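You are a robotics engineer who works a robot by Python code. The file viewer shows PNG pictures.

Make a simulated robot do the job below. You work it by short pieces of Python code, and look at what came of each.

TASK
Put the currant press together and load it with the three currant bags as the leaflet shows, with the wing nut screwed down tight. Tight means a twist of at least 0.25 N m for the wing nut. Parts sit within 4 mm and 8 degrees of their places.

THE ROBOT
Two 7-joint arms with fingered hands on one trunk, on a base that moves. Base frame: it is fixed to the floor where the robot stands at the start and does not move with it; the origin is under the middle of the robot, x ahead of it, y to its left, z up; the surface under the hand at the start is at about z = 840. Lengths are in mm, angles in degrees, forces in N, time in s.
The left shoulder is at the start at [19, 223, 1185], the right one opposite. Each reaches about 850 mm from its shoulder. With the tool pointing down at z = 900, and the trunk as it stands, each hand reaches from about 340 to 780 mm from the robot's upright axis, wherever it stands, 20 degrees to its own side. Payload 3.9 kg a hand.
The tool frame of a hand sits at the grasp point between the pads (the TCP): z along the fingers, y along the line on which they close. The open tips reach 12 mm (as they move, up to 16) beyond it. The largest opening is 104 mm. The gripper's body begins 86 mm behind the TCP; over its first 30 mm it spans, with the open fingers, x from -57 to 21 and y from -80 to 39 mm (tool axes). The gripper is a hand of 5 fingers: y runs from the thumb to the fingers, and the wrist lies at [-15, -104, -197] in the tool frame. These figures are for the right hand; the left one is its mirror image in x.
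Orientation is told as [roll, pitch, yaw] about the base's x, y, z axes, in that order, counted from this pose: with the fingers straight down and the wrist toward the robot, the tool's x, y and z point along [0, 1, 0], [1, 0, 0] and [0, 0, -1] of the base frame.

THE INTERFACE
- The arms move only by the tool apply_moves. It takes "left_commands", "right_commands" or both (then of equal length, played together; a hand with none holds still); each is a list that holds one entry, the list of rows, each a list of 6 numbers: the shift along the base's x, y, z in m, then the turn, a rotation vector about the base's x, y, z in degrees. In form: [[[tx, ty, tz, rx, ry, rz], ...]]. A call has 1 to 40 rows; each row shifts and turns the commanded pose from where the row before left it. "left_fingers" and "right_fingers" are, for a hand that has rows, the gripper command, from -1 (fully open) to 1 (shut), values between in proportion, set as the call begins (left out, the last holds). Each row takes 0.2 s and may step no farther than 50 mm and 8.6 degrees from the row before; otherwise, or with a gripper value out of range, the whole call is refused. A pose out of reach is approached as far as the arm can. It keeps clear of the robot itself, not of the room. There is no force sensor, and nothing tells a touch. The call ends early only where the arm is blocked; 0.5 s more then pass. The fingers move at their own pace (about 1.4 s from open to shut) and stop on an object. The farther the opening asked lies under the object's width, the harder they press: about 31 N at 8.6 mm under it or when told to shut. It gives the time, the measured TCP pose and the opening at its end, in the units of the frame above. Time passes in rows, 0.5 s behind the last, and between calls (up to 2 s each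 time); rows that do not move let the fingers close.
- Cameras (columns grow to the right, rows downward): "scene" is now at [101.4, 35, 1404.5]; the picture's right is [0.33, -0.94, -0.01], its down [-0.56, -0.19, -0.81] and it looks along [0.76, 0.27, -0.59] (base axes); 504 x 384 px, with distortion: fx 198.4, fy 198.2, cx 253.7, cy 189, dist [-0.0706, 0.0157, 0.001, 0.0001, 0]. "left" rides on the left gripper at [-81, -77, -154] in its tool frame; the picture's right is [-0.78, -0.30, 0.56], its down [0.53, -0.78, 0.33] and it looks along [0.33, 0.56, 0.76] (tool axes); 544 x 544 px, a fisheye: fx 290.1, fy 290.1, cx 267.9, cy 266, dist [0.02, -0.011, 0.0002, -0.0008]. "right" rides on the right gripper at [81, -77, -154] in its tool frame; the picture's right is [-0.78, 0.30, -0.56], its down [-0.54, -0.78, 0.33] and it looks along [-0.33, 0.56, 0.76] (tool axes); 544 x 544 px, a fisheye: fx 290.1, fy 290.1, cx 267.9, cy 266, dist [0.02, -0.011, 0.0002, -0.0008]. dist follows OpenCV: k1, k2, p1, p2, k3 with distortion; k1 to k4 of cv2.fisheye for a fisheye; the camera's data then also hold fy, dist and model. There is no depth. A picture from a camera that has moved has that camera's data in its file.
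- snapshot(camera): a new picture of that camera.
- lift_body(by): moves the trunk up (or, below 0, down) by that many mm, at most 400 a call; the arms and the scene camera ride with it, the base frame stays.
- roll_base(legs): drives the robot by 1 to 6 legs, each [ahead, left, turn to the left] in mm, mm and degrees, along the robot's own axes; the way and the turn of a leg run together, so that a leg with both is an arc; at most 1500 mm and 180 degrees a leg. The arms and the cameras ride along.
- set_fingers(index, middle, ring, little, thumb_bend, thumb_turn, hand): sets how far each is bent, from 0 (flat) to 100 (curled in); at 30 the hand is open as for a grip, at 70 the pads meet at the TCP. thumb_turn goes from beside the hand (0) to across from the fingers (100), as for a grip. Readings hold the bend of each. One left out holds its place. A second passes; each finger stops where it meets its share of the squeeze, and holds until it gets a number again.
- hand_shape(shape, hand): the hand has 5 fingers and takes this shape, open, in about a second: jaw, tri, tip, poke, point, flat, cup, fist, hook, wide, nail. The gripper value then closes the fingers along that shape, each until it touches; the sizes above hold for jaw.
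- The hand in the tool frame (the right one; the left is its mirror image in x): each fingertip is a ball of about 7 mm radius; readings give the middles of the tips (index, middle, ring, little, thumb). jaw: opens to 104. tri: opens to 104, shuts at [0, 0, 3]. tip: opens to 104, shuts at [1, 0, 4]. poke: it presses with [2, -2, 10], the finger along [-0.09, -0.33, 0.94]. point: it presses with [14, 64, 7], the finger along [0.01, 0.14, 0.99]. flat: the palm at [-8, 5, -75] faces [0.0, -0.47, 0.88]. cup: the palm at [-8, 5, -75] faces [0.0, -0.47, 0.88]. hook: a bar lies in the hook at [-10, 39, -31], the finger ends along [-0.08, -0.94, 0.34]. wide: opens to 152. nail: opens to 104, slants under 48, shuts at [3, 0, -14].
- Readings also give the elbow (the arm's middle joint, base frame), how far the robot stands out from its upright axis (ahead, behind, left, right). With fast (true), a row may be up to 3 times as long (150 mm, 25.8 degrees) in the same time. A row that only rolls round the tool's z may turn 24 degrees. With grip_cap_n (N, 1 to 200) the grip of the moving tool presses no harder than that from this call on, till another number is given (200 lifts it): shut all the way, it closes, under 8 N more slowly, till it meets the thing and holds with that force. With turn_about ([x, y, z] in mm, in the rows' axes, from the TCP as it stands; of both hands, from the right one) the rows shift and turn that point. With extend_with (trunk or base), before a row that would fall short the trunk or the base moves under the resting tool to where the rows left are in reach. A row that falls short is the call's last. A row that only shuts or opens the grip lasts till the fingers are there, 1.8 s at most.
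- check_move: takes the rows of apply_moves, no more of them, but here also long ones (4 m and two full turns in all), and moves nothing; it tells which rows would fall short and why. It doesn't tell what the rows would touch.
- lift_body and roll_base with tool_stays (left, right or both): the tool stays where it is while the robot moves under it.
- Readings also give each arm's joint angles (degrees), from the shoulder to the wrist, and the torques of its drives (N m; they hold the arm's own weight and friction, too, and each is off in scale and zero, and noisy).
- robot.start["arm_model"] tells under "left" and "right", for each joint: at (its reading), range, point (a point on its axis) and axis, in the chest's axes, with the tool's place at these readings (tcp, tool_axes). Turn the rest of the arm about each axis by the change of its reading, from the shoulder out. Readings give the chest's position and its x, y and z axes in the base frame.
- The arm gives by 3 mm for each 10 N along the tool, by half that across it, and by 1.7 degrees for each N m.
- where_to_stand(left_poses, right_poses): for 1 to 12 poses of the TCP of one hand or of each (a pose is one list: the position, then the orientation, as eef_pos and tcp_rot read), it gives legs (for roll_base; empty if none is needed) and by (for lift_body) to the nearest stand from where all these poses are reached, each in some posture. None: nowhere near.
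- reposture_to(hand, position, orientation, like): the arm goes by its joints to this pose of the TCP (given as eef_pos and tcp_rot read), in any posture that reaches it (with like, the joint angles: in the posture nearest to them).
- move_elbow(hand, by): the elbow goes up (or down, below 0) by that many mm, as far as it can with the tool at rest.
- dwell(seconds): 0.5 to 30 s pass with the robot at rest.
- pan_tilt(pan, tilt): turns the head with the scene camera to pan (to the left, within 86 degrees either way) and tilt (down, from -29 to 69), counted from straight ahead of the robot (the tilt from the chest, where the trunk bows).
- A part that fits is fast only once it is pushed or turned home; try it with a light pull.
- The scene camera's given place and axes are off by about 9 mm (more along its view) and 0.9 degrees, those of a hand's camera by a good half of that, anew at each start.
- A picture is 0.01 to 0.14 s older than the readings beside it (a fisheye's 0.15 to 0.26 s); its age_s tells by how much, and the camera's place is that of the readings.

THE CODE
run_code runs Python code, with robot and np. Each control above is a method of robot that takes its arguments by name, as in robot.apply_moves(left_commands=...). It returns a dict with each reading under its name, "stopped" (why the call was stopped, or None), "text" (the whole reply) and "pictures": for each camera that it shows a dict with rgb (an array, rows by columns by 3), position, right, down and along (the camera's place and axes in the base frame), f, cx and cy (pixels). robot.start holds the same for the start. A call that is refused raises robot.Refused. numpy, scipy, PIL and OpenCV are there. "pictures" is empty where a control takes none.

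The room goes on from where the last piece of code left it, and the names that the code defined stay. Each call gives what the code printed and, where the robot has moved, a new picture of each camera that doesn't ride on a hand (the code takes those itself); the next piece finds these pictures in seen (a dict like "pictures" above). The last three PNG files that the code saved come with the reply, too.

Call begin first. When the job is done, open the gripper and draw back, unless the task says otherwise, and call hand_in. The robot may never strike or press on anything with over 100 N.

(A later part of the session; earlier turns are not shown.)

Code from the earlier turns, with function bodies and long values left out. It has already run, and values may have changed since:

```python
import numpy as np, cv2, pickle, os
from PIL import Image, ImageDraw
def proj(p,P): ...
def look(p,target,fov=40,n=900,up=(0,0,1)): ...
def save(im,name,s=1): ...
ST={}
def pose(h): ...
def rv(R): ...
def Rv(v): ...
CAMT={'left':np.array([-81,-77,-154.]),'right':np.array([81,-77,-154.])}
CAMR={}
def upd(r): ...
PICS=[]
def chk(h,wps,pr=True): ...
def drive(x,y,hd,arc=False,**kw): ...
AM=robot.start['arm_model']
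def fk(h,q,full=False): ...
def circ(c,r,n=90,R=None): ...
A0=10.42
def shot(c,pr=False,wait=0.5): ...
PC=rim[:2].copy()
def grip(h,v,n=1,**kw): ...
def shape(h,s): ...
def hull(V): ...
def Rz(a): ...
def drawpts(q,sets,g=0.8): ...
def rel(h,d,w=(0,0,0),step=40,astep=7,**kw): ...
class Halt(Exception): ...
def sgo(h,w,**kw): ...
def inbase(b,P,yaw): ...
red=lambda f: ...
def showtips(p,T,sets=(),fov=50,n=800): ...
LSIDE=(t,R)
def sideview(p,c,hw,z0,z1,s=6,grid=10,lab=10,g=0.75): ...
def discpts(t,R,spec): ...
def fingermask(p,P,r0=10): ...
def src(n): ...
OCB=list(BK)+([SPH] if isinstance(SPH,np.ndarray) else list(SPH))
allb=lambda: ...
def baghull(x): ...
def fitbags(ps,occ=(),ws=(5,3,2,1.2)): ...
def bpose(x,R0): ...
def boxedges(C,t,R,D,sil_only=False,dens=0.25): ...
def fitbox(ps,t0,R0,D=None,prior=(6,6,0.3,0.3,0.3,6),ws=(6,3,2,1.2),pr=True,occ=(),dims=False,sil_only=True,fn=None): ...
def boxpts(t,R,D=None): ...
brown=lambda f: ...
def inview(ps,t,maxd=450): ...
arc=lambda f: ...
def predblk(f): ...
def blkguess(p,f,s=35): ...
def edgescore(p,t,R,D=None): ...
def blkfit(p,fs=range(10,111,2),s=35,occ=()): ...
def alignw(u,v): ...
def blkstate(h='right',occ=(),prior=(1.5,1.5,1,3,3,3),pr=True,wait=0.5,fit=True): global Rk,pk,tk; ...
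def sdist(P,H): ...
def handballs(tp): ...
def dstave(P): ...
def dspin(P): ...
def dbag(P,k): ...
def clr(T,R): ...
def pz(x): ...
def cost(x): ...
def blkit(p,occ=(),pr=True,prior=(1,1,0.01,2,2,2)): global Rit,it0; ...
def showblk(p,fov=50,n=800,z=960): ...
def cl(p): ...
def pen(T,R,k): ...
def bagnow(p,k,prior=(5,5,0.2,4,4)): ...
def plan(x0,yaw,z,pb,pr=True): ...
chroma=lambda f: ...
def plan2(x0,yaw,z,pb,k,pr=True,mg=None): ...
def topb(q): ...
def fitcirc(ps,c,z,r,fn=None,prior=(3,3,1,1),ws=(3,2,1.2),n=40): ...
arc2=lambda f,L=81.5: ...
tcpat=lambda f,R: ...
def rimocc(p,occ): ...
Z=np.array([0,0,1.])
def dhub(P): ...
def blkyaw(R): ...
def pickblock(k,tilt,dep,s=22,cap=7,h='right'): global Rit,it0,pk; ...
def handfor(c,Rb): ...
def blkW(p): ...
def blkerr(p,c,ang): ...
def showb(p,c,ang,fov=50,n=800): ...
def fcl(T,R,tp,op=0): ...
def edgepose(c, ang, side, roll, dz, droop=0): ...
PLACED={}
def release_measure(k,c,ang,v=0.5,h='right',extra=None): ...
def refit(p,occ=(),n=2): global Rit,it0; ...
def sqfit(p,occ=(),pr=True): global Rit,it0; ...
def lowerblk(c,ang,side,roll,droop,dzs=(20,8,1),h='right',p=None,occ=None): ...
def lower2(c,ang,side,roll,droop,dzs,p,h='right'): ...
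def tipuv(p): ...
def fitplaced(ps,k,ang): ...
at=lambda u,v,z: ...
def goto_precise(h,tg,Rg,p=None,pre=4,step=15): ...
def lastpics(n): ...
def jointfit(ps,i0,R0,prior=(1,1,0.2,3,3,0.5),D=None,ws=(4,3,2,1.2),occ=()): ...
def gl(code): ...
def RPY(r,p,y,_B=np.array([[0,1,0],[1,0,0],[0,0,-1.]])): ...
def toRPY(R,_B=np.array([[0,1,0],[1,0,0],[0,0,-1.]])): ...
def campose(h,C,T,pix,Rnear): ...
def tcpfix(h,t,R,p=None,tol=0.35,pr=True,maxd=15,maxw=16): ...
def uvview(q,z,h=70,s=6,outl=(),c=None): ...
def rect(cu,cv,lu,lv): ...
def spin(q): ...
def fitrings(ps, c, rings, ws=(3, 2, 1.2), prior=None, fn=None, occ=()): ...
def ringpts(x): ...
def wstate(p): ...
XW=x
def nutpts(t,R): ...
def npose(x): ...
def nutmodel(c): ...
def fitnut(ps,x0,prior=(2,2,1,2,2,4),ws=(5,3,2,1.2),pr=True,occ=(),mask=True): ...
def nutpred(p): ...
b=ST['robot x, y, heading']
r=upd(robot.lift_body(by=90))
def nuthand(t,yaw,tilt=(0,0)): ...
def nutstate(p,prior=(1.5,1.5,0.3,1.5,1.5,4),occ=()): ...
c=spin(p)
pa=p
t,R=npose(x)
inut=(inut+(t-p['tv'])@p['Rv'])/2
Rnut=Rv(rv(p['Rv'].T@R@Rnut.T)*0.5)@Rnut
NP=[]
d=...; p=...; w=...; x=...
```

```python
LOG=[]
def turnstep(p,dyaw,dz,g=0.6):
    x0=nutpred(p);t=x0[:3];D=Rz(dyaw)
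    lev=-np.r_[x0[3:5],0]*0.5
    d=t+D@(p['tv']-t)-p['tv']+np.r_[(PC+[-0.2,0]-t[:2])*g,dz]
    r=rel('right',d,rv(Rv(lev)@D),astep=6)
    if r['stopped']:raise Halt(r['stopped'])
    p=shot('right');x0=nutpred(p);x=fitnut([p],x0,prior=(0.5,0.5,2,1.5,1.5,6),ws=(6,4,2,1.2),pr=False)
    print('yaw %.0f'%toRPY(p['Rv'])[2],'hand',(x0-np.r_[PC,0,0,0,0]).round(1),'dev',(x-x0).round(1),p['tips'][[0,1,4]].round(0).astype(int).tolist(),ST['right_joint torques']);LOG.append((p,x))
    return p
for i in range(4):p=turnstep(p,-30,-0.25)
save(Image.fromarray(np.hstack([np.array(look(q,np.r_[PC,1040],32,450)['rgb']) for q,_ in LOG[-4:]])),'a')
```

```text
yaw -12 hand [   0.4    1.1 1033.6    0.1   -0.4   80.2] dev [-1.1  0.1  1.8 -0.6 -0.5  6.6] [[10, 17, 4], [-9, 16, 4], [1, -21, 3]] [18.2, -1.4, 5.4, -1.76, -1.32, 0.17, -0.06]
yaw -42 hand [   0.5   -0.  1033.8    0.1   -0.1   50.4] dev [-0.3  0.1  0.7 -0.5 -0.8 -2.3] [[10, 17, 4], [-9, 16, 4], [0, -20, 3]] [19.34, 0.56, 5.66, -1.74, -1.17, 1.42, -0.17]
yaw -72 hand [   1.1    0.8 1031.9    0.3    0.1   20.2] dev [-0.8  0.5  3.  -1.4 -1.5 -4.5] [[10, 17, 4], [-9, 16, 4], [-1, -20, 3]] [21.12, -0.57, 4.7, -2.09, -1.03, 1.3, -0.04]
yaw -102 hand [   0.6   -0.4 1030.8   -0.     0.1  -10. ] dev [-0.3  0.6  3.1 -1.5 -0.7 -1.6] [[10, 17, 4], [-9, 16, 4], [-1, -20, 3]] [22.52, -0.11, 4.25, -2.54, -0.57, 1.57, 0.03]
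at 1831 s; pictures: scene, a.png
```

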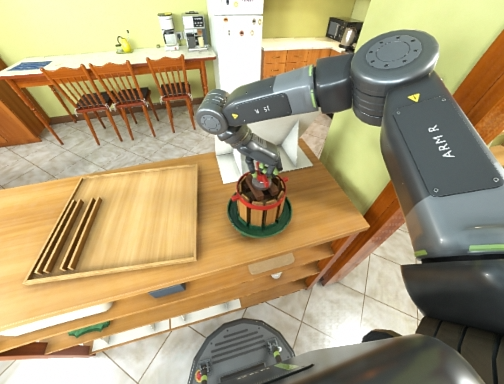

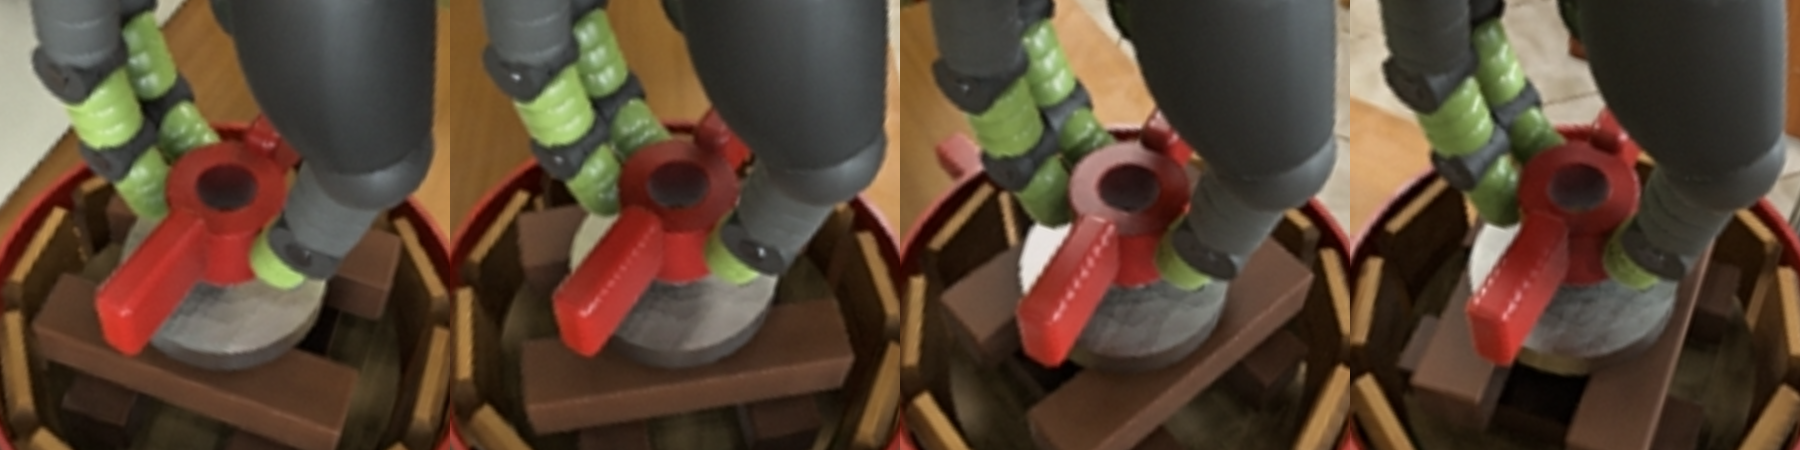

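```python
def nutscore(p,x):
    t,R=npose(x);P=t+np.array([[s*r,0,22] for s in(-1,1) for r in(24,30,36,41)])@R.T;v=fingermask(p,P)
    if 'rd' not in p: p['rd']=cv2.GaussianBlur(red(p['rgb'].astype(np.float32)).astype(np.float32),(0,0),2.5)
    u=np.clip(proj(p,P).round().astype(int),0,543);s=p['rd'][u[:,1],u[:,0]]
    return np.sort(s*v)[-4:].mean()+0.3*(s*v).mean()
def findnut(ps,z,yaws=range(0,180,2),zp=2,c=None):
    c=PC if c is None else c
    y=max(yaws,key=lambda y:sum(nutscore(p,np.r_[c,z,0,0,y]) for p in ps))
    x=fitnut(ps,np.r_[c,z,0,0,y],prior=(0.4,0.4,zp,0.5,0.5,6),ws=(7,5,3,2,1.2),pr=False)
    return fitnut(ps,np.r_[c,x[2],0,0,x[5]],prior=(0.4,0.4,zp,0.5,0.5,6),ws=(3,2,1.2),pr=False)
for q,_ in LOG:
    x=findnut([q],1034.3,yaws=np.arange(-20,60,2)+nutpred(q)[5]);print((x-np.r_[PC,0,0,0,0]).round(1),'lag %.1f'%(x[5]-nutpred(q)[5]))
grip('right',1,grip_cap_n=10)
NZ=x[2]
def turnstep(p,dyaw,dz,g=0.6):
    global NZ
    x0=nutpred(p);t=x0[:3];D=Rz(dyaw)
    lev=-np.r_[x0[3:5],0]*0.5
    d=t+D@(p['tv']-t)-p['tv']+np.r_[(PC+[-0.2,0]-t[:2])*g,dz]
    r=rel('right',d,rv(Rv(lev)@D),astep=6)
    if r['stopped']:raise Halt(r['stopped'])
    p=shot('right');x0=nutpred(p);x=findnut([p],NZ,yaws=np.arange(-20,70,2)+x0[5]);NZ=x[2]
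    print('yaw %.0f'%toRPY(p['Rv'])[2],'hand',(x0-np.r_[PC,0,0,0,0]).round(1),'nut',(x-np.r_[PC,0,0,0,0]).round(1),'lag %.1f'%(x[5]-x0[5]),p['tips'][[0,1,4]].round(0).astype(int).tolist(),ST['right_joint torques']);LOG.append((p,x))
    return p
for i in range(4):p=turnstep(p,-30,-0.1)
save(Image.fromarray(np.hstack([np.array(drawpts(look(q,np.r_[PC,1040],32,450),[(nutpts(*npose(x)),(0,255,0))])) for q,x in LOG[-4:]])),'a')
```

```text
[  -0.5    0.4 1034.4   -0.4   -0.1   86.4] lag 6.2
[  -0.3    0.4 1034.7    0.     0.2   59.5] lag 9.1
[  -0.4    0.7 1033.7   -0.4    0.    32.6] lag 12.4
[  -0.1    0.5 1033.6   -0.    -0.2    4.2] lag 14.2
grip right 1 open 21.1 tips [[8.3, 15.7, 3.6], [-8.1, 17.1, 3.4], [-25.1, -3.8, -64.4], [-37.1, -5.2, -70.1], [-1.0, -20.2, 3.2]] [63.0, 62.0, 100.0, 100.0, 61.0, 100.0]
yaw -132 hand [   0.1   -0.7 1030.9    0.2    0.1  -39.9] nut [   0.6    0.1 1035.2    0.2    0.4  -27.8] lag 12.1 [[8, 16, 4], [-8, 17, 3], [-1, -20, 3]] [22.97, 0.05, 3.89, -2.01, 0.07, 1.57, -0.03]
yaw -162 hand [   0.    -1.3 1031.3   -0.1   -0.4  -69.9] nut [   0.2   -0.3 1035.     0.4   -0.2  -56.3] lag 13.6 [[8, 16, 4], [-8, 18, 4], [-1, -20, 3]] [24.68, -0.82, 5.12, -2.24, 0.62, 1.49, -0.07]
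yaw 168 hand [   0.9   -0.9 1031.5   -0.1   -0.  -100.1] nut [   0.4   -0.3 1033.6    0.4    0.   -87.9] lag 12.1 [[10, 16, 4], [-9, 17, 4], [1, -19, 3]] [23.32, -2.64, 4.93, -1.92, 1.47, 0.88, -0.1]
yaw 138 hand [  -1.3   -0.3 1031.     0.     0.1 -130.2] nut [  -0.4   -0.4 1034.1    0.3   -0.2 -115.3] lag 14.9 [[9, 15, 4], [-8, 18, 4], [0, -20, 3]] [25.01, -4.07, 7.38, -2.42, 1.95, 0.52, -0.1]
at 1841 s; pictures: scene, a.png
```

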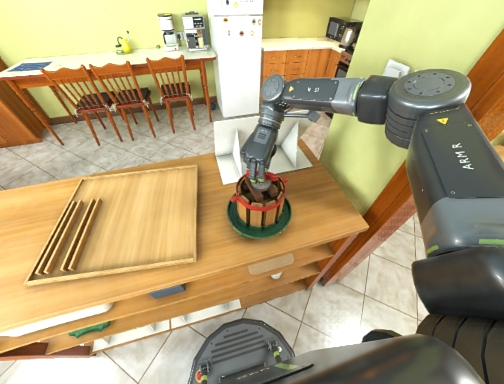

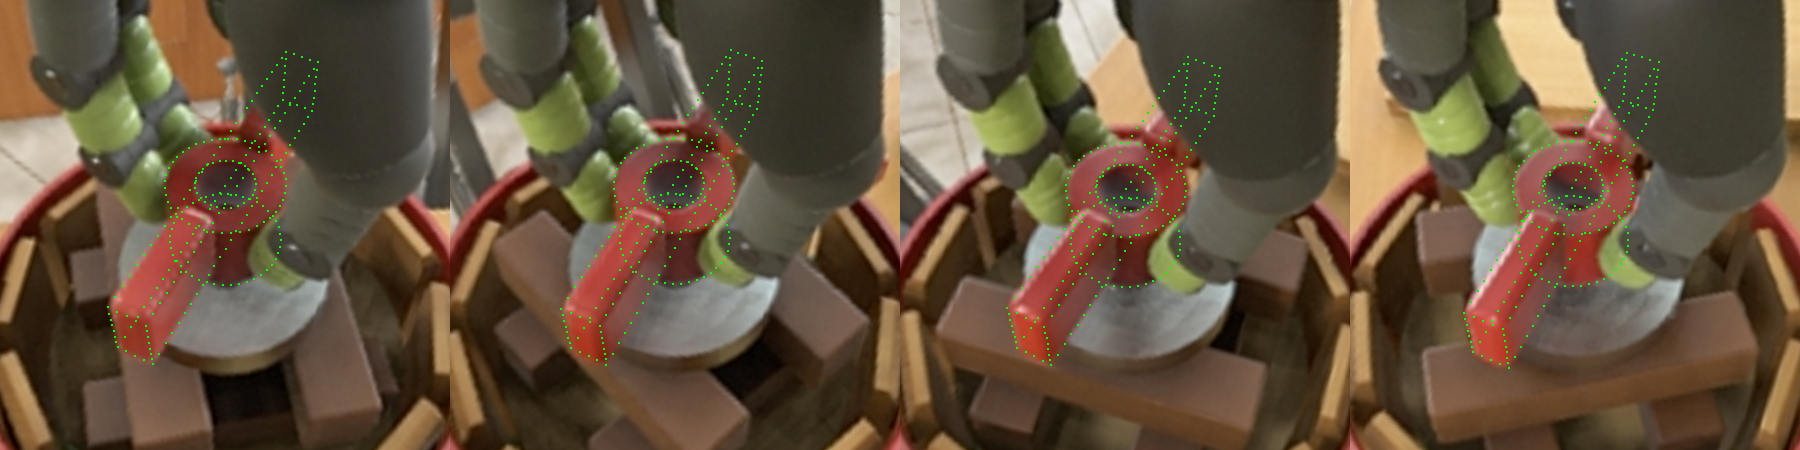

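```python
P,R=LSIDE
C=P+R@CAMT['left'];print('cam',C,'along',R@CAMR['left'][:,2],'wrist',P+R@[15,-104,-197],toRPY(R))
print(pose('left')[0],toRPY(pose('left')[1]),ST['left_shape'],ST['left_elbow'],ST['right_elbow'])
w=[(np.array([520,60,1150.]),RPY(0,0,-20)),(P+[-20,110,70],R),(P+[0,20,10],R)]
print(chk('left',w))
```

```text
cam [ 430. -170. 1010.] along [ 1.  -0.2  0. ] wrist [432.9 -63.5 990.6] [-21.  -58.6 -11.6]
[ 408.2  234.5 1279.9] [ 0.   0.  20.9] fist [  50.6  320.8 1361.4] [ 432.5 -577.1 1315.1]
True
at 1841 s; pictures: scene
```

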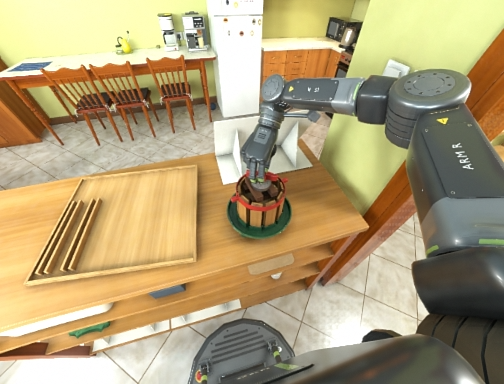

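```python
grip('right',0.3)
LS2=(P+[25,-35,22],R)
w=[(np.array([520,60,1150.]),RPY(0,0,-20)),(P+[-20,110,70],R),(P+[0,20,30],R),LS2]
sgo('left',w,step=30,astep=6)
pl=shot('left',pr=True)
x=findnut([pl],1034,zp=3);print((x-np.r_[PC,0,0,0,0]).round(2))
save(sideview(pl,PC,60,990,1075,s=9,grid=5,lab=5),'a')
save(drawpts(look(pl,np.r_[PC,1030],30,800),[(nutpts(*npose(x)),(0,255,0))]),'b')
```

```text
grip right 0.3 open 36.4 tips [[9.1, 24.8, 4.1], [-8.5, 25.6, 3.6], [-24.9, -8.0, -57.1], [-37.0, -8.4, -64.7], [0.2, -27.0, 2.9]] [56.0, 56.0, 96.0, 98.0, 56.0, 100.0]
loc n 1 near 0 [-0.   -0.02  0.    0.   -0.   -0.01] tcp [ 644.82 -225.67 1007.05] [-20.67 -58.32 -11.73]
[   0.3    0.8 1032.1   -0.2    0.2   51.9]
at 1849 s; pictures: scene, a.png, b.png
```

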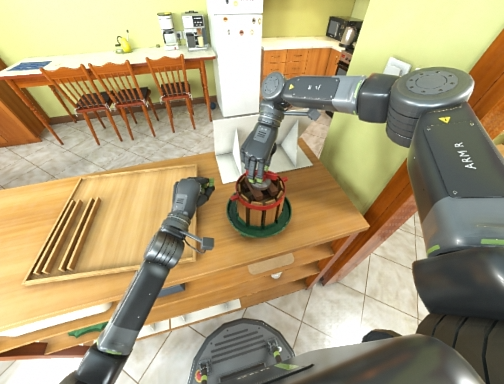

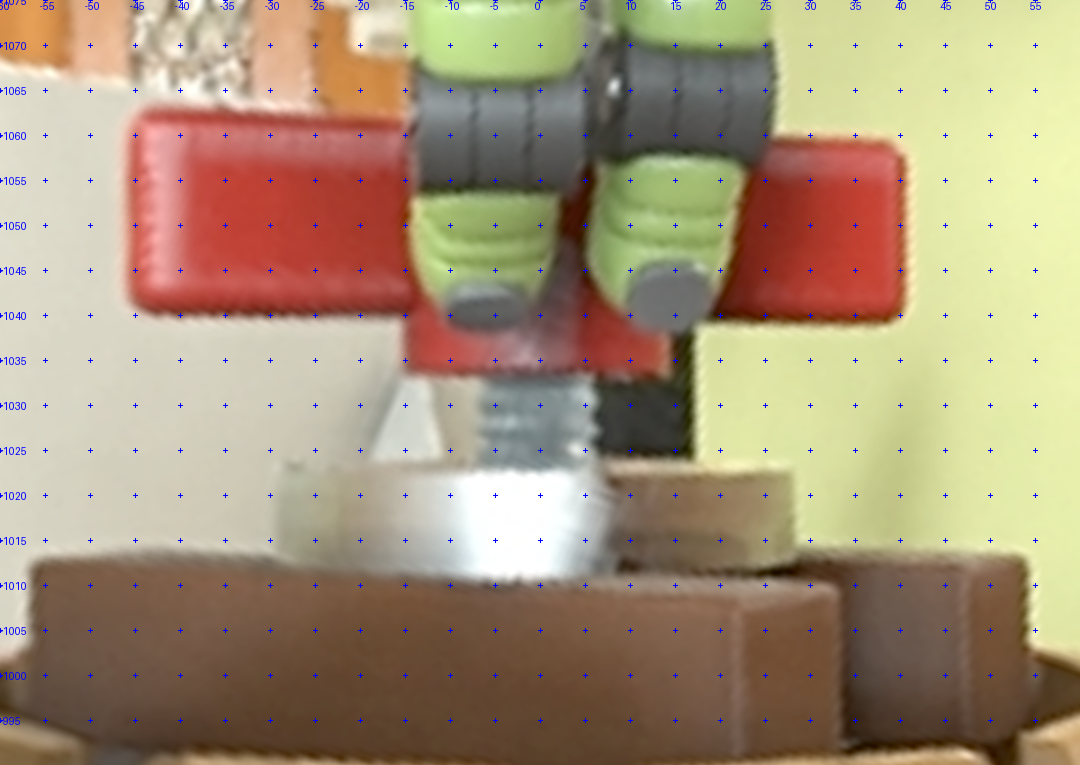

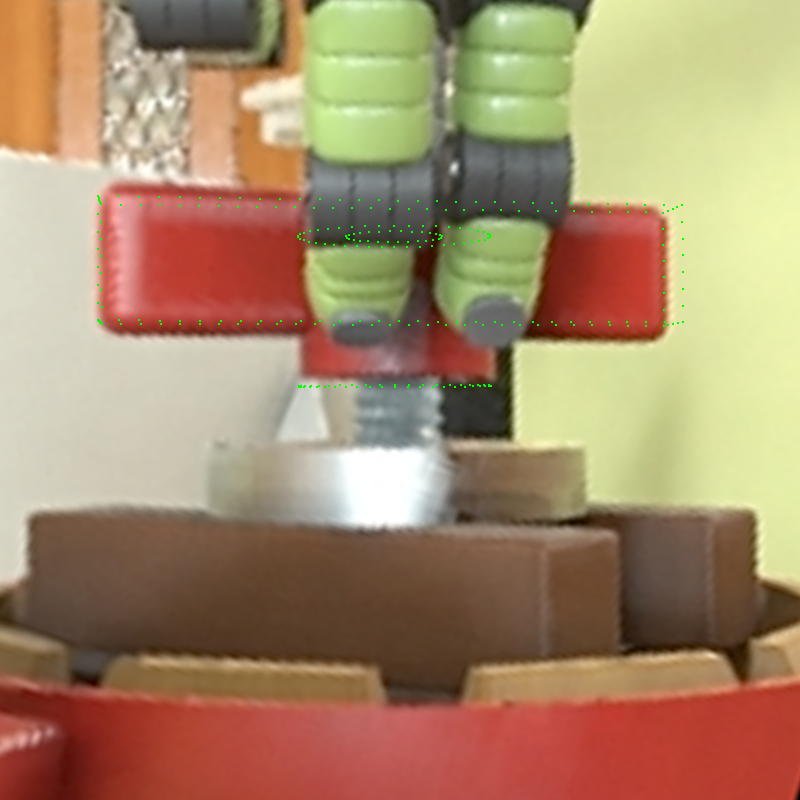

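```python
def nutz(pl,lat=((-13,-9),(8,12))):
    d=np.r_[PC-pl['position'][:2],0];d/=np.linalg.norm(d);A=np.array([d[1],-d[0],0]);zs=np.arange(1018,1039,0.1);o=[]
    f=red(cv2.GaussianBlur(pl['rgb'].astype(np.float32),(0,0),0.5)).astype(np.float32)
    for a,b in lat:
        P=np.r_[PC,0]+np.linspace(a,b,9)[:,None,None]*A+zs[None,:,None]*Z-8*d
        u=proj(pl,P.reshape(-1,3)).astype(np.float32).reshape(9,-1,2);pr=cv2.remap(f,u[...,0],u[...,1],cv2.INTER_LINEAR).mean(0)
        g=np.convolve(np.gradient(pr),np.ones(9)/9,'same');o.append(zs[5+g[5:-5].argmax()])
    return np.round(o,1)
print(nutz(pl))
rel('right',[0,0,28],step=10)
shape('right','tip');grip('right',-0.08,grip_cap_n=30)
PHI=64.7;NZ=1033.3
def axp(yaw,z): return np.r_[PC,z]+RPY(0,0,yaw)@np.array([0,0.6,0]),RPY(0,0,yaw)
def curyaw():
    y=toRPY(pose('right')[1])[2];return y-360 if y>60 else y
def yawpath(y0,y1,z0,z1):
    n=max(1,int(np.ceil(abs(y1-y0)/30)));return [axp(y0+(y1-y0)*i/n,z0+(z1-z0)*i/n) for i in range(1,n+1)]
def look2(pr=True):
    global PHI,NZ
    p=shot('right');pl=shot('left',wait=0);z=nutz(pl)
    y=toRPY(p['Rv'])[2];x=findnut([p],z.mean(),yaws=np.arange(0,180,2),zp=0.3)
    PHI=x[5]%180;NZ=z.mean()
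    if pr:print('yaw %.1f'%curyaw(),'tcp',(p['tv']-np.r_[PC,0]).round(1),'nut z',z,'phi %.1f'%PHI,'gap ang %.1f'%((y-PHI)%180),p['tips'][[0,4]].round(1).tolist(),'tq',ST['right_joint torques'][4:])
    return p,pl,x
y0=PHI+35-180
sgo('right',yawpath(curyaw(),y0,NZ+46,NZ+46),astep=8)
p,pl,x=look2()
save(showtips(p,np.r_[PC,1055],[(nutpts(*npose(x)),(0,255,0))],fov=45,n=700),'a')
```

```text
[1033.4 1033.4]
tip 98.9 [[0.6, 57.5, 3.4], [-9.6, -3.9, -46.8], [-25.0, -6.8, -55.1], [-36.0, -8.9, -62.4], [0.7, -59.1, 2.7]] [30.0, 92.0, 95.0, 96.0, 33.0, 98.0]
grip right -0.08 open 52.5 tips [[-0.2, 33.1, 3.8], [-9.0, -4.0, -48.0], [-25.7, -6.4, -56.7], [-36.0, -8.9, -62.4], [0.1, -33.3, 3.2]] [50.0, 93.0, 95.0, 96.0, 49.0, 100.0]
yaw -80.7 tcp [  -0.7   -0.1 1079.6] nut z [1032.7 1032.7] phi 62.4 gap ang 37.0 [[0.0, 35.3, 5.1], [-0.7, -35.6, 3.0]] tq [-0.55, 0.86, -0.01]
at 1858 s; pictures: scene, a.png
```

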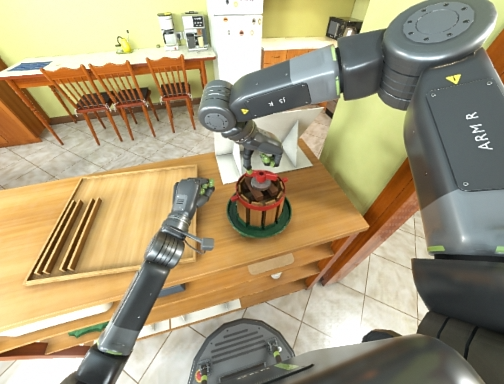

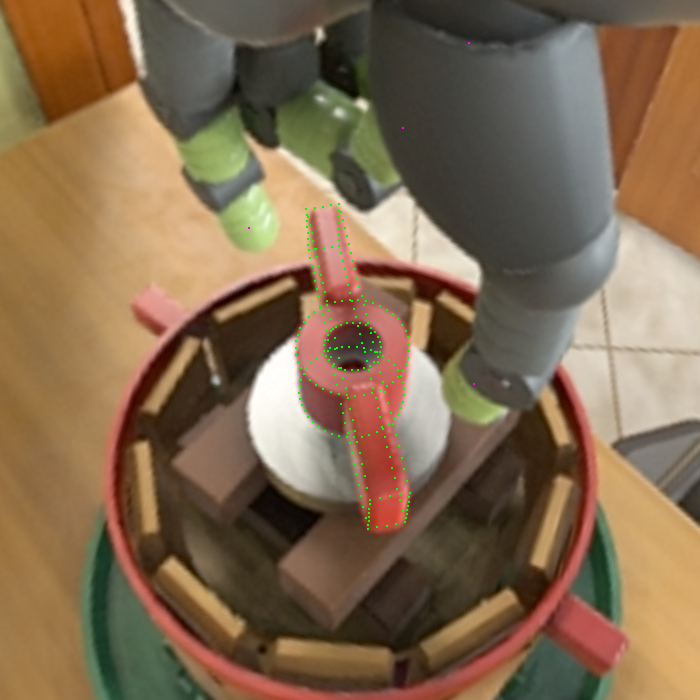

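```python
def hoopref(pl):
    a0=np.arctan2(*(pl['position'][:2]-PC)[::-1]);an=a0+np.radians(np.linspace(-15,15,31));zs=np.arange(993,1002,0.1)
    P=np.stack([PC[0]+75*np.cos(an)[:,None]+0*zs,PC[1]+75*np.sin(an)[:,None]+0*zs,0*an[:,None]+zs],-1)
    f=red(cv2.GaussianBlur(pl['rgb'].astype(np.float32),(0,0),0.5)).astype(np.float32)
    u=proj(pl,P.reshape(-1,3)).astype(np.float32).reshape(31,-1,2);pr=cv2.remap(f,u[...,0],u[...,1],cv2.INTER_LINEAR).mean(0)
    g=np.convolve(np.gradient(pr),np.ones(9)/9,'same');return zs[5+g[5:-5].argmin()]
HREF=hoopref(pl);print(HREF,[ (hoopref(q).round(1),nutz(q)) for q in PICS[-6:] if q['cam']=='left'])
def look2(pr=True):
    global PHI,NZ
    p=shot('right');pl=shot('left',wait=0);z=nutz(pl)-(hoopref(pl)-997.7)
    y=toRPY(p['Rv'])[2];x=findnut([p],z.mean(),yaws=np.arange(0,180,2),zp=0.3)
    PHI=x[5]%180;NZ=z.mean()
    if pr:print('yaw %.1f'%curyaw(),'tcp',(p['tv']-np.r_[PC,0]).round(1),'nut z',z,'phi %.1f'%PHI,'gap ang %.1f'%((y-PHI)%180),p['tips'][[0,4]].round(1).tolist(),'tq',ST['right_joint torques'][4:])
    return p,pl,x
y0=curyaw()
sgo('right',[axp(y0,NZ+21.5)],step=8)
p,pl,x=look2()
sgo('right',yawpath(y0,y0-40,NZ+21.5,NZ+21.3),astep=5)
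p,pl,x=look2()
sgo('right',yawpath(curyaw(),-225,NZ+21.3,NZ+20.5),astep=6)
p,pl,x=look2()
save(Image.fromarray(np.hstack([np.array(showtips(p,np.r_[PC,1050],[(nutpts(*npose(x)),(0,255,0))],fov=45,n=680)),np.array(sideview(pl,PC,60,990,1075,s=8,grid=500,lab=5))])),'a')
```

```text
998.2000000000012 [(np.float64(998.8), array([1033.4, 1033.4])), (np.float64(998.2), array([1032.7, 1032.7]))]
yaw -80.2 tcp [   0.2   -0.3 1052.2] nut z [1032.2 1032.2] phi 62.3 gap ang 37.5 [[0.0, 35.3, 5.1], [-0.7, -35.6, 3.0]] tq [-0.48, 0.86, -0.11]
yaw -120.7 tcp [  -0.6   -0.2 1053.8] nut z [1032.1 1032. ] phi 41.1 gap ang 18.2 [[0.0, 35.3, 5.1], [0.2, -37.1, 3.2]] tq [-0.43, 0.82, -0.15]
yaw -225.3 tcp [  -1.9   -0.3 1052.2] nut z [1031.3 1031.2] phi 114.6 gap ang 20.1 [[0.0, 35.3, 5.1], [-0.3, -36.1, 2.1]] tq [0.88, 0.66, -0.19]
at 1867 s; pictures: scene, a.png
```

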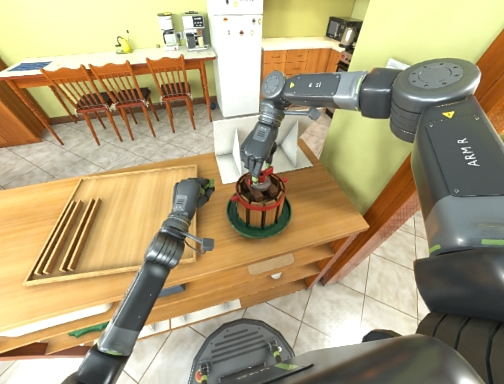

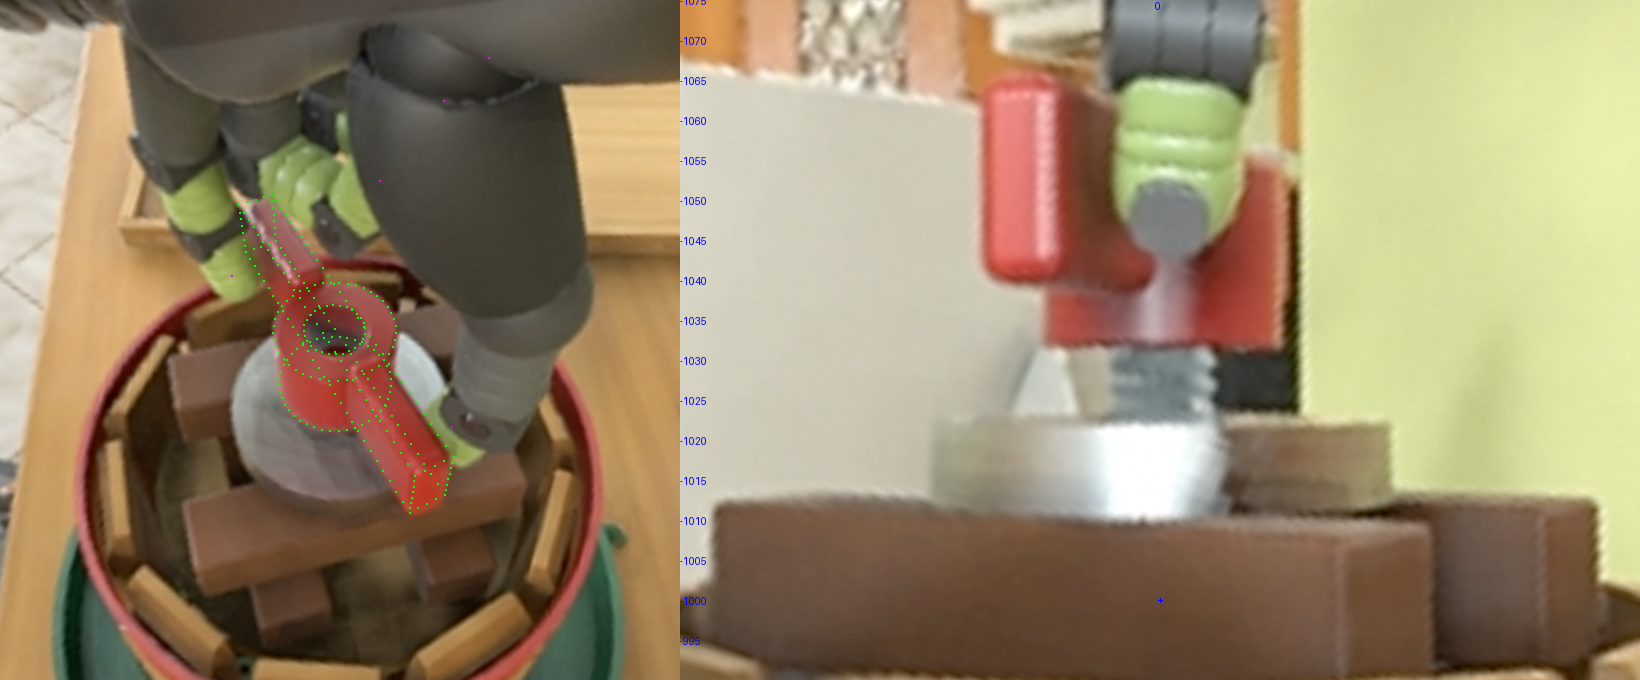

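```python
def regrab(ymax=10):
    y=curyaw()
    sgo('right',[axp(y+14,NZ+21.5)],astep=5)
    sgo('right',[axp(y+14,NZ+45)],step=12)
    y0=(PHI+37)%180
    while y0>ymax:y0-=180
    sgo('right',yawpath(y+14,y0,NZ+45,NZ+45),astep=8)
    p,pl,x=look2(pr=False);g=(toRPY(p['Rv'])[2]-PHI)%180
    if not 29<g<60 or np.hypot(*(p['tv'][:2]-PC))>4: raise Halt('gap %.1f'%g)
    z0=pose('right')[0][2]
    sgo('right',[axp(y0,NZ+22)],step=8)
    if pose('right')[0][2]-(NZ+22)>4: rel('right',[0,0,15]);raise Halt('high')
    return y0
for i in range(4):
    zb=NZ;y0=regrab()
    sgo('right',yawpath(y0,-225,NZ+22,NZ+20.5),astep=6)
    p,pl,x=look2()
    if zb-NZ<1.0 or NZ<1024.3:break
save(Image.fromarray(np.hstack([np.array(showtips(p,np.r_[PC,1050],[(nutpts(*npose(x)),(0,255,0))],fov=45,n=680)),np.array(sideview(pl,PC,60,990,1075,s=8,grid=500,lab=5))])),'a')
```

```text
yaw -225.1 tcp [  -2.4   -0.9 1052.3] nut z [1029.8 1029.6] phi 113.3 gap ang 21.7 [[0.0, 35.3, 5.1], [-0.3, -36.1, 2.1]] tq [0.82, 0.65, -0.13]
yaw -224.8 tcp [  -1.     0.3 1050.1] nut z [1028.3 1028.1] phi 114.9 gap ang 20.4 [[0.0, 35.3, 5.1], [-0.3, -36.1, 2.1]] tq [0.65, 0.62, -0.1]
yaw -225.0 tcp [   0.2    2.  1049.1] nut z [1026.9 1026.7] phi 116.3 gap ang 18.8 [[0.6, 34.2, 4.0], [-1.1, -35.4, 3.1]] tq [0.83, 0.24, -0.12]
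yaw -224.8 tcp [  -1.4    1.6 1049.8] nut z [1025.5 1025.3] phi 116.6 gap ang 18.6 [[-0.2, 35.3, 4.4], [-1.7, -36.0, 3.1]] tq [0.85, 0.47, -0.07]
at 1936 s; pictures: scene, a.png
```

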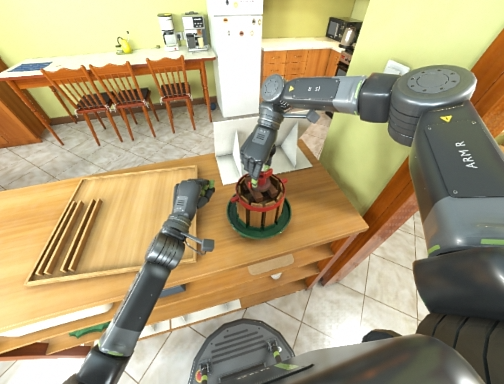

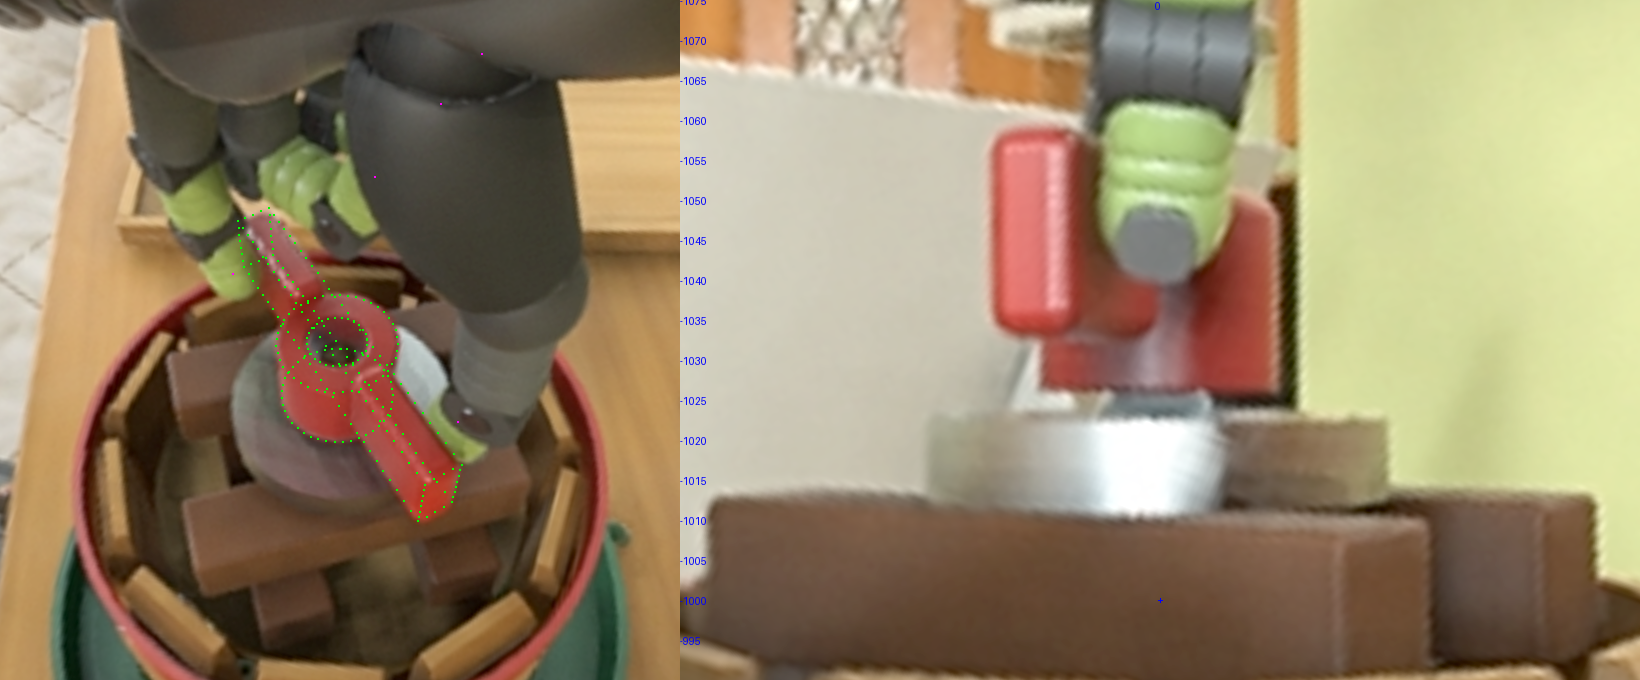

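```python
def jaxes(h='right'):
    # joint axes in W from the arm model
    m=AM[h] if h in AM else None
    return m
print(type(AM),list(AM.keys()));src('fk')
```

```text
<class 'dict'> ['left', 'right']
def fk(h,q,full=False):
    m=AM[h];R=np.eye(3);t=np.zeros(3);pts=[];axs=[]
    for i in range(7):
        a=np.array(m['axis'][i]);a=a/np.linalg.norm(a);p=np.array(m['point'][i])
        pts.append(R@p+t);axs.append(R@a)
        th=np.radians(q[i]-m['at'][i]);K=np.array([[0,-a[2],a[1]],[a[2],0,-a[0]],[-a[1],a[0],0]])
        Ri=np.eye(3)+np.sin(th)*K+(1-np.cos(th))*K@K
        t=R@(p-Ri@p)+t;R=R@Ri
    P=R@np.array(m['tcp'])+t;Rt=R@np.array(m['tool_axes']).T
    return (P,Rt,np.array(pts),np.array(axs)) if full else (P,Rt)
at 1936 s; pictures: none, as the robot has not moved
```

```python
np.set_printoptions(linewidth=200)
def finestep(y,z,log,pic=False):
    Pc,Rc=axp(y,z);P_,R_=pose('right')
    return Pc
TL=[]
def finerun(y0,y1,z0,step=5,log=TL,pics=1,stop=None,pr=True):
    # relative rows, so the commanded yaw is known
    yc=y0;i=0;out=None
    while yc-step>=y1-1e-6:
        P_,R_=pose('right');d=np.r_[(axp(yc-step,0)[0][:2]-P_[:2])*0.3,-3*step/360]
        r=rel('right',d,(0,0,-step),astep=2.5);yc-=step;i+=1
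        if r['stopped']:raise Halt(r['stopped'])
        out=look2(pr=False);p=out[0]
        ym=toRPY(p['Rv'])[2];q=np.array(ST['right_joint angles'],float);ax=fk('right',q,True)[3][:,2]
        e=dict(yc=yc,lagh=(ym-yc+180)%360-180,gap=(ym-PHI)%180,phi=PHI,nz=NZ,tx=p['tips'][[0,4],0].copy(),ty=p['tips'][[0,4],1].copy(),tq=np.array(ST['right_joint torques']),ax=ax,xy=p['tv'][:2]-PC,out=out)
        log.append(e)
        if pr:print('yc %.0f lag %.2f gap %.1f phi %.1f nz %.2f'%(yc,e['lagh'],e['gap'],PHI,NZ),'tx',e['tx'],'xy',e['xy'].round(1),'tq',ST['right_joint torques'][3:],'axz',ax[4:].round(1))
        if stop and stop(e):break
    return out
y0=regrab();y0=curyaw()
BASE=[];p,pl,x=finerun(y0,y0-80,NZ+22,step=8,log=BASE)
sgo('right',yawpath(curyaw(),-225,NZ+21.7,NZ+21),astep=6)
p,pl,x=look2()
y0=regrab()
sgo('right',yawpath(y0,-180,NZ+22,NZ+21),astep=6)
p,pl,x=look2()
save(Image.fromarray(np.hstack([np.array(showtips(p,np.r_[PC,1050],[(nutpts(*npose(x)),(0,255,0))],fov=45,n=680)),np.array(sideview(pl,PC,60,990,1075,s=8,grid=500,lab=5))])),'a')
```

```text
yc -35 lag -0.01 gap 29.2 phi 116.2 nz 1025.45 tx [-0.2  0.4] xy [ 0.2 -1.3] tq [-2.06, -0.92, 0.47, -0.06] axz [-0.4 -0.5 -0.8]
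yc -43 lag -0.12 gap 21.1 phi 116.3 nz 1025.50 tx [-0.2  0.4] xy [1.7 0.3] tq [-1.94, -0.94, 0.49, -0.06] axz [-0.4 -0.5 -0.8]
yc -51 lag 0.07 gap 18.5 phi 111.0 nz 1025.45 tx [0.6 0.2] xy [ 0.  -1.2] tq [-2.84, -0.79, 0.63, -0.13] axz [-0.4 -0.5 -0.8]
yc -59 lag 0.27 gap 18.9 phi 102.9 nz 1025.35 tx [-0.6  0.2] xy [-0. -1.] tq [-2.47, -0.74, 0.9, -0.11] axz [-0.4 -0.4 -0.8]
yc -67 lag 0.04 gap 19.1 phi 94.4 nz 1025.25 tx [-0.5  0.2] xy [-0.4 -1.5] tq [-2.32, -0.68, 0.81, -0.07] axz [-0.4 -0.4 -0.8]
yc -75 lag 0.12 gap 19.1 phi 86.5 nz 1025.20 tx [-0.5  0.2] xy [-0.2 -0.8] tq [-2.24, -0.69, 0.75, -0.11] axz [-0.4 -0.3 -0.8]
yc -83 lag 0.25 gap 19.3 phi 78.5 nz 1025.05 tx [-0.5  0.2] xy [ 0.2 -1.4] tq [-2.52, -0.78, 0.83, -0.06] axz [-0.4 -0.3 -0.8]
yc -91 lag 0.21 gap 19.9 phi 69.8 nz 1025.05 tx [-0.5  0. ] xy [-0.3 -1.1] tq [-2.52, -0.75, 0.97, -0.02] axz [-0.4 -0.3 -0.8]
yc -99 lag -0.10 gap 18.9 phi 62.5 nz 1024.95 tx [-0.5 -0.1] xy [-0.4 -0.9] tq [-2.92, -0.68, 0.92, -0.05] axz [-0.4 -0.2 -0.8]
yc -107 lag 0.19 gap 20.1 phi 53.6 nz 1024.85 tx [-0.5 -0.1] xy [-1.  -1.1] tq [-2.44, -0.59, 1.1, -0.06] axz [-0.4 -0.2 -0.8]
yaw -225.1 tcp [   0.9   -0.5 1047.8] nut z [1024.  1023.8] phi 115.0 gap ang 20.0 [[-0.5, 35.7, 4.1], [0.3, -35.9, 3.7]] tq [0.91, 0.6, -0.13]
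yaw -180.3 tcp [  -0.3   -0.7 1044.2] nut z [1022.6 1023. ] phi 159.9 gap ang 19.9 [[-0.5, 35.7, 4.1], [0.5, -36.5, 3.2]] tq [0.19, 0.96, -0.09]
at 1985 s; pictures: scene, a.png
```

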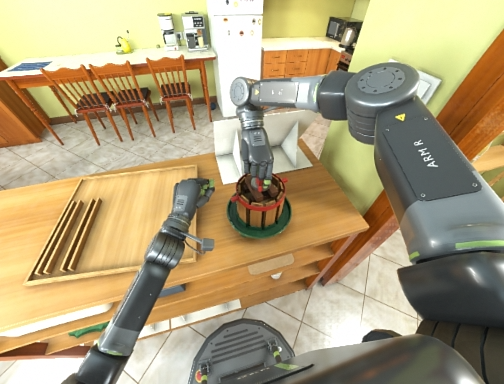

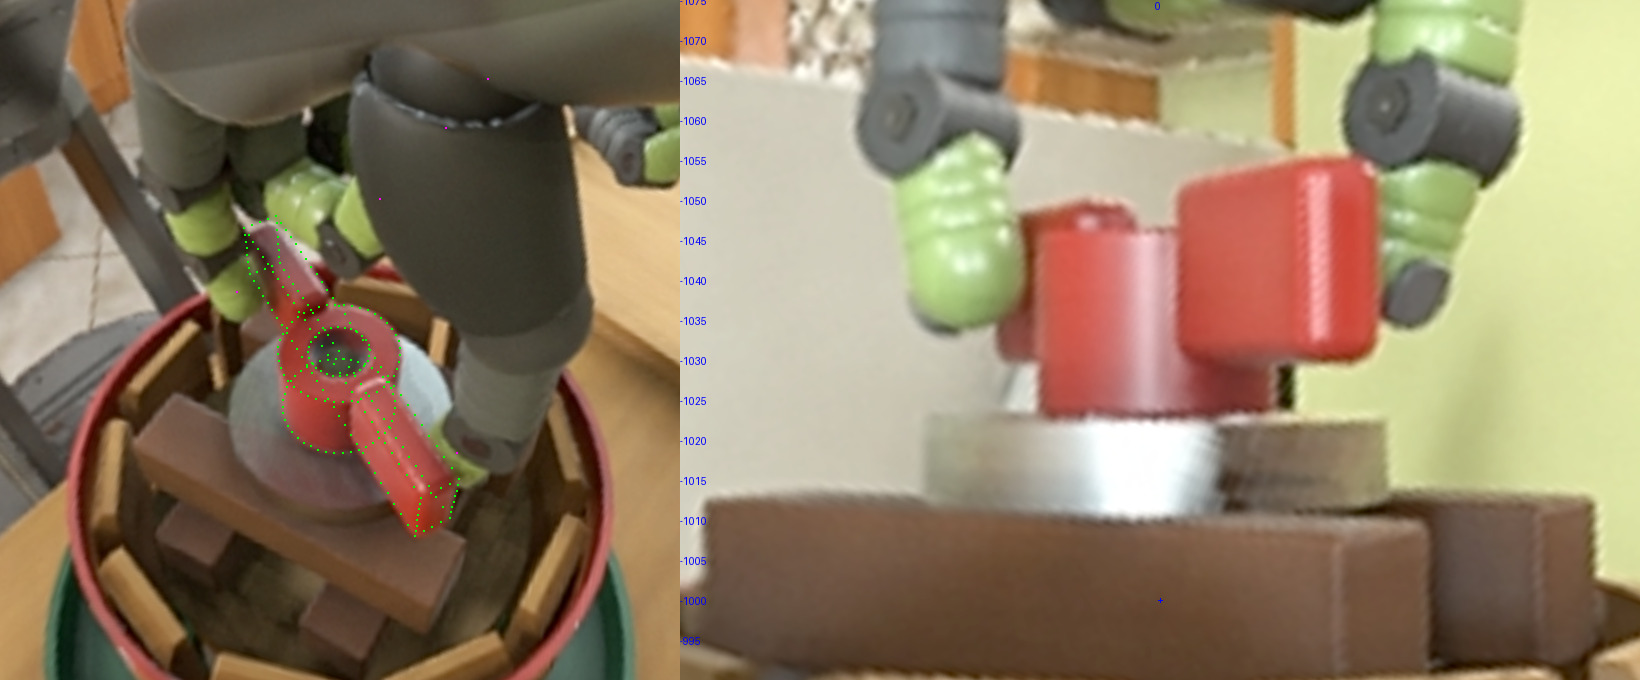

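```python
def blkang(p):
    x=p_x=None;o=[]
    oc=OCB+[hull(discpts(np.r_[PC,1012.3],np.eye(3),[(0,30),(11,30)])),hull(nutpts(np.r_[PC,NZ],Rz(PHI)))]
    for k in(2,3):
        t0=np.r_[PLACED[k][0][:2],1002.4];R0_=Rz(np.degrees(np.arctan2(PLACED[k][1][1,0],PLACED[k][1][0,0])))
        try:
            t,R=fitbox([p],t0,R0_,prior=(1.5,1.5,0.2,0.2,0.2,4),ws=(4,2,1.2),occ=oc,pr=False);o.append(np.degrees(np.arctan2(R[1,0],R[0,0]))-A0)
        except Exception as e:o.append(np.nan)
    return np.round(o,1)
y0=regrab(ymax=22);y0=curyaw();print(y0,PHI)
def stopf(e):
    a=blkang(e['out'][0]);T=(e['tq'][6]+0.08)/-e['ax'][6];e['T']=T;e['ba']=a;print('      twist %.2f'%T,'blocks',a)
    return abs(T)>0.17 or np.nanmean(a)<-2.5
TL=[];p,pl,x=finerun(y0,y0-120,NZ+22,step=6,log=TL,stop=stopf)
save(Image.fromarray(np.hstack([np.array(showtips(p,np.r_[PC,1040],[(nutpts(*npose(x)),(0,255,0))],fov=45,n=680)),np.array(sideview(pl,PC,60,990,1075,s=8,grid=500,lab=5))])),'a')
```

```text
16.80000000000001 159.7326601239548
yc 11 lag 0.27 gap 31.4 phi 159.6 nz 1022.40 tx [-0.5  0.5] xy [-0.7 -0. ] tq [-2.03, -0.72, -0.21, -0.08] axz [-0.3 -0.6 -0.8]
      twist 0.00 blocks [-0.5  3.2]
yc 5 lag 0.17 gap 25.4 phi 159.5 nz 1022.45 tx [-0.5  0.5] xy [0.1 0.6] tq [-1.16, -0.83, -0.05, -0.09] axz [-0.3 -0.6 -0.8]
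      twist -0.01 blocks [-0.5  1.6]
yc -1 lag 0.16 gap 20.1 phi 158.8 nz 1022.35 tx [-0.5  0.7] xy [0.3 0.8] tq [-1.77, -0.89, -0.11, -0.08] axz [-0.4 -0.6 -0.8]
      twist 0.00 blocks [-0.3  1.1]
yc -7 lag 0.37 gap 20.0 phi 153.2 nz 1026.00 tx [-0.9  0.7] xy [ 0.3 -0.6] tq [-2.29, -0.84, 0.14, -0.1] axz [-0.4 -0.6 -0.8]
      twist -0.03 blocks [-0.3  1.5]
yc -13 lag 0.50 gap 19.3 phi 148.0 nz 1025.80 tx [ 0.8 -0.3] xy [-0.1 -0.9] tq [-1.88, -0.77, 0.28, -0.13] axz [-0.4 -0.6 -0.8]
      twist -0.06 blocks [-0.5  0.6]
yc -19 lag 0.41 gap 19.7 phi 141.5 nz 1025.60 tx [ 0.8 -0.3] xy [-0.2 -0.9] tq [-1.37, -0.92, 0.35, -0.09] axz [-0.4 -0.6 -0.8]
      twist -0.01 blocks [-0.5  0.6]
yc -25 lag 0.39 gap 18.3 phi 136.8 nz 1022.05 tx [-0.1 -0.7] xy [ 0.3 -0.6] tq [-2.18, -0.9, 0.22, -0.14] axz [-0.4 -0.6 -0.8]
      twist -0.08 blocks [-0.3 -0.3]
yc -31 lag 0.56 gap 20.0 phi 129.4 nz 1022.15 tx [-0.1  0.3] xy [ 0.4 -0.7] tq [-1.98, -1.1, 0.29, -0.05] axz [-0.4 -0.6 -0.8]
      twist 0.04 blocks [-0.4  1. ]
yc -37 lag 0.30 gap 19.6 phi 123.5 nz 1022.05 tx [-0.1  0.3] xy [-0.2 -0.5] tq [-2.23, -0.95, 0.36, -0.04] axz [-0.4 -0.5 -0.8]
      twist 0.05 blocks [-0.5  1.4]
yc -43 lag 0.44 gap 20.2 phi 117.1 nz 1021.75 tx [-0.1  0.3] xy [ 0.6 -0.5] tq [-1.89, -1.05, 0.38, -0.03] axz [-0.4 -0.5 -0.8]
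      twist 0.06 blocks [-0.4  1.4]
yc -49 lag 0.54 gap 19.1 phi 112.2 nz 1021.90 tx [-0.1  0.1] xy [1.5 0.8] tq [-1.85, -1.34, 0.36, 0.04] axz [-0.4 -0.5 -0.8]
      twist 0.15 blocks [-0.6  1.2]
yc -55 lag 0.39 gap 17.2 phi 107.9 nz 1021.95 tx [-0.1 -0.3] xy [ 1.1 -0.1] tq [-2.54, -1.07, 0.12, 0.03] axz [-0.4 -0.4 -0.8]
      twist 0.14 blocks [-0.7  1.2]
yc -61 lag 0.79 gap 19.5 phi 100.1 nz 1022.05 tx [1.2 0.3] xy [0.6 0.2] tq [-3.0, -1.45, 0.27, 0.14] axz [-0.4 -0.4 -0.8]
      twist 0.28 blocks [-0.6  1.2]
at 2013 s; pictures: scene, a.png
```

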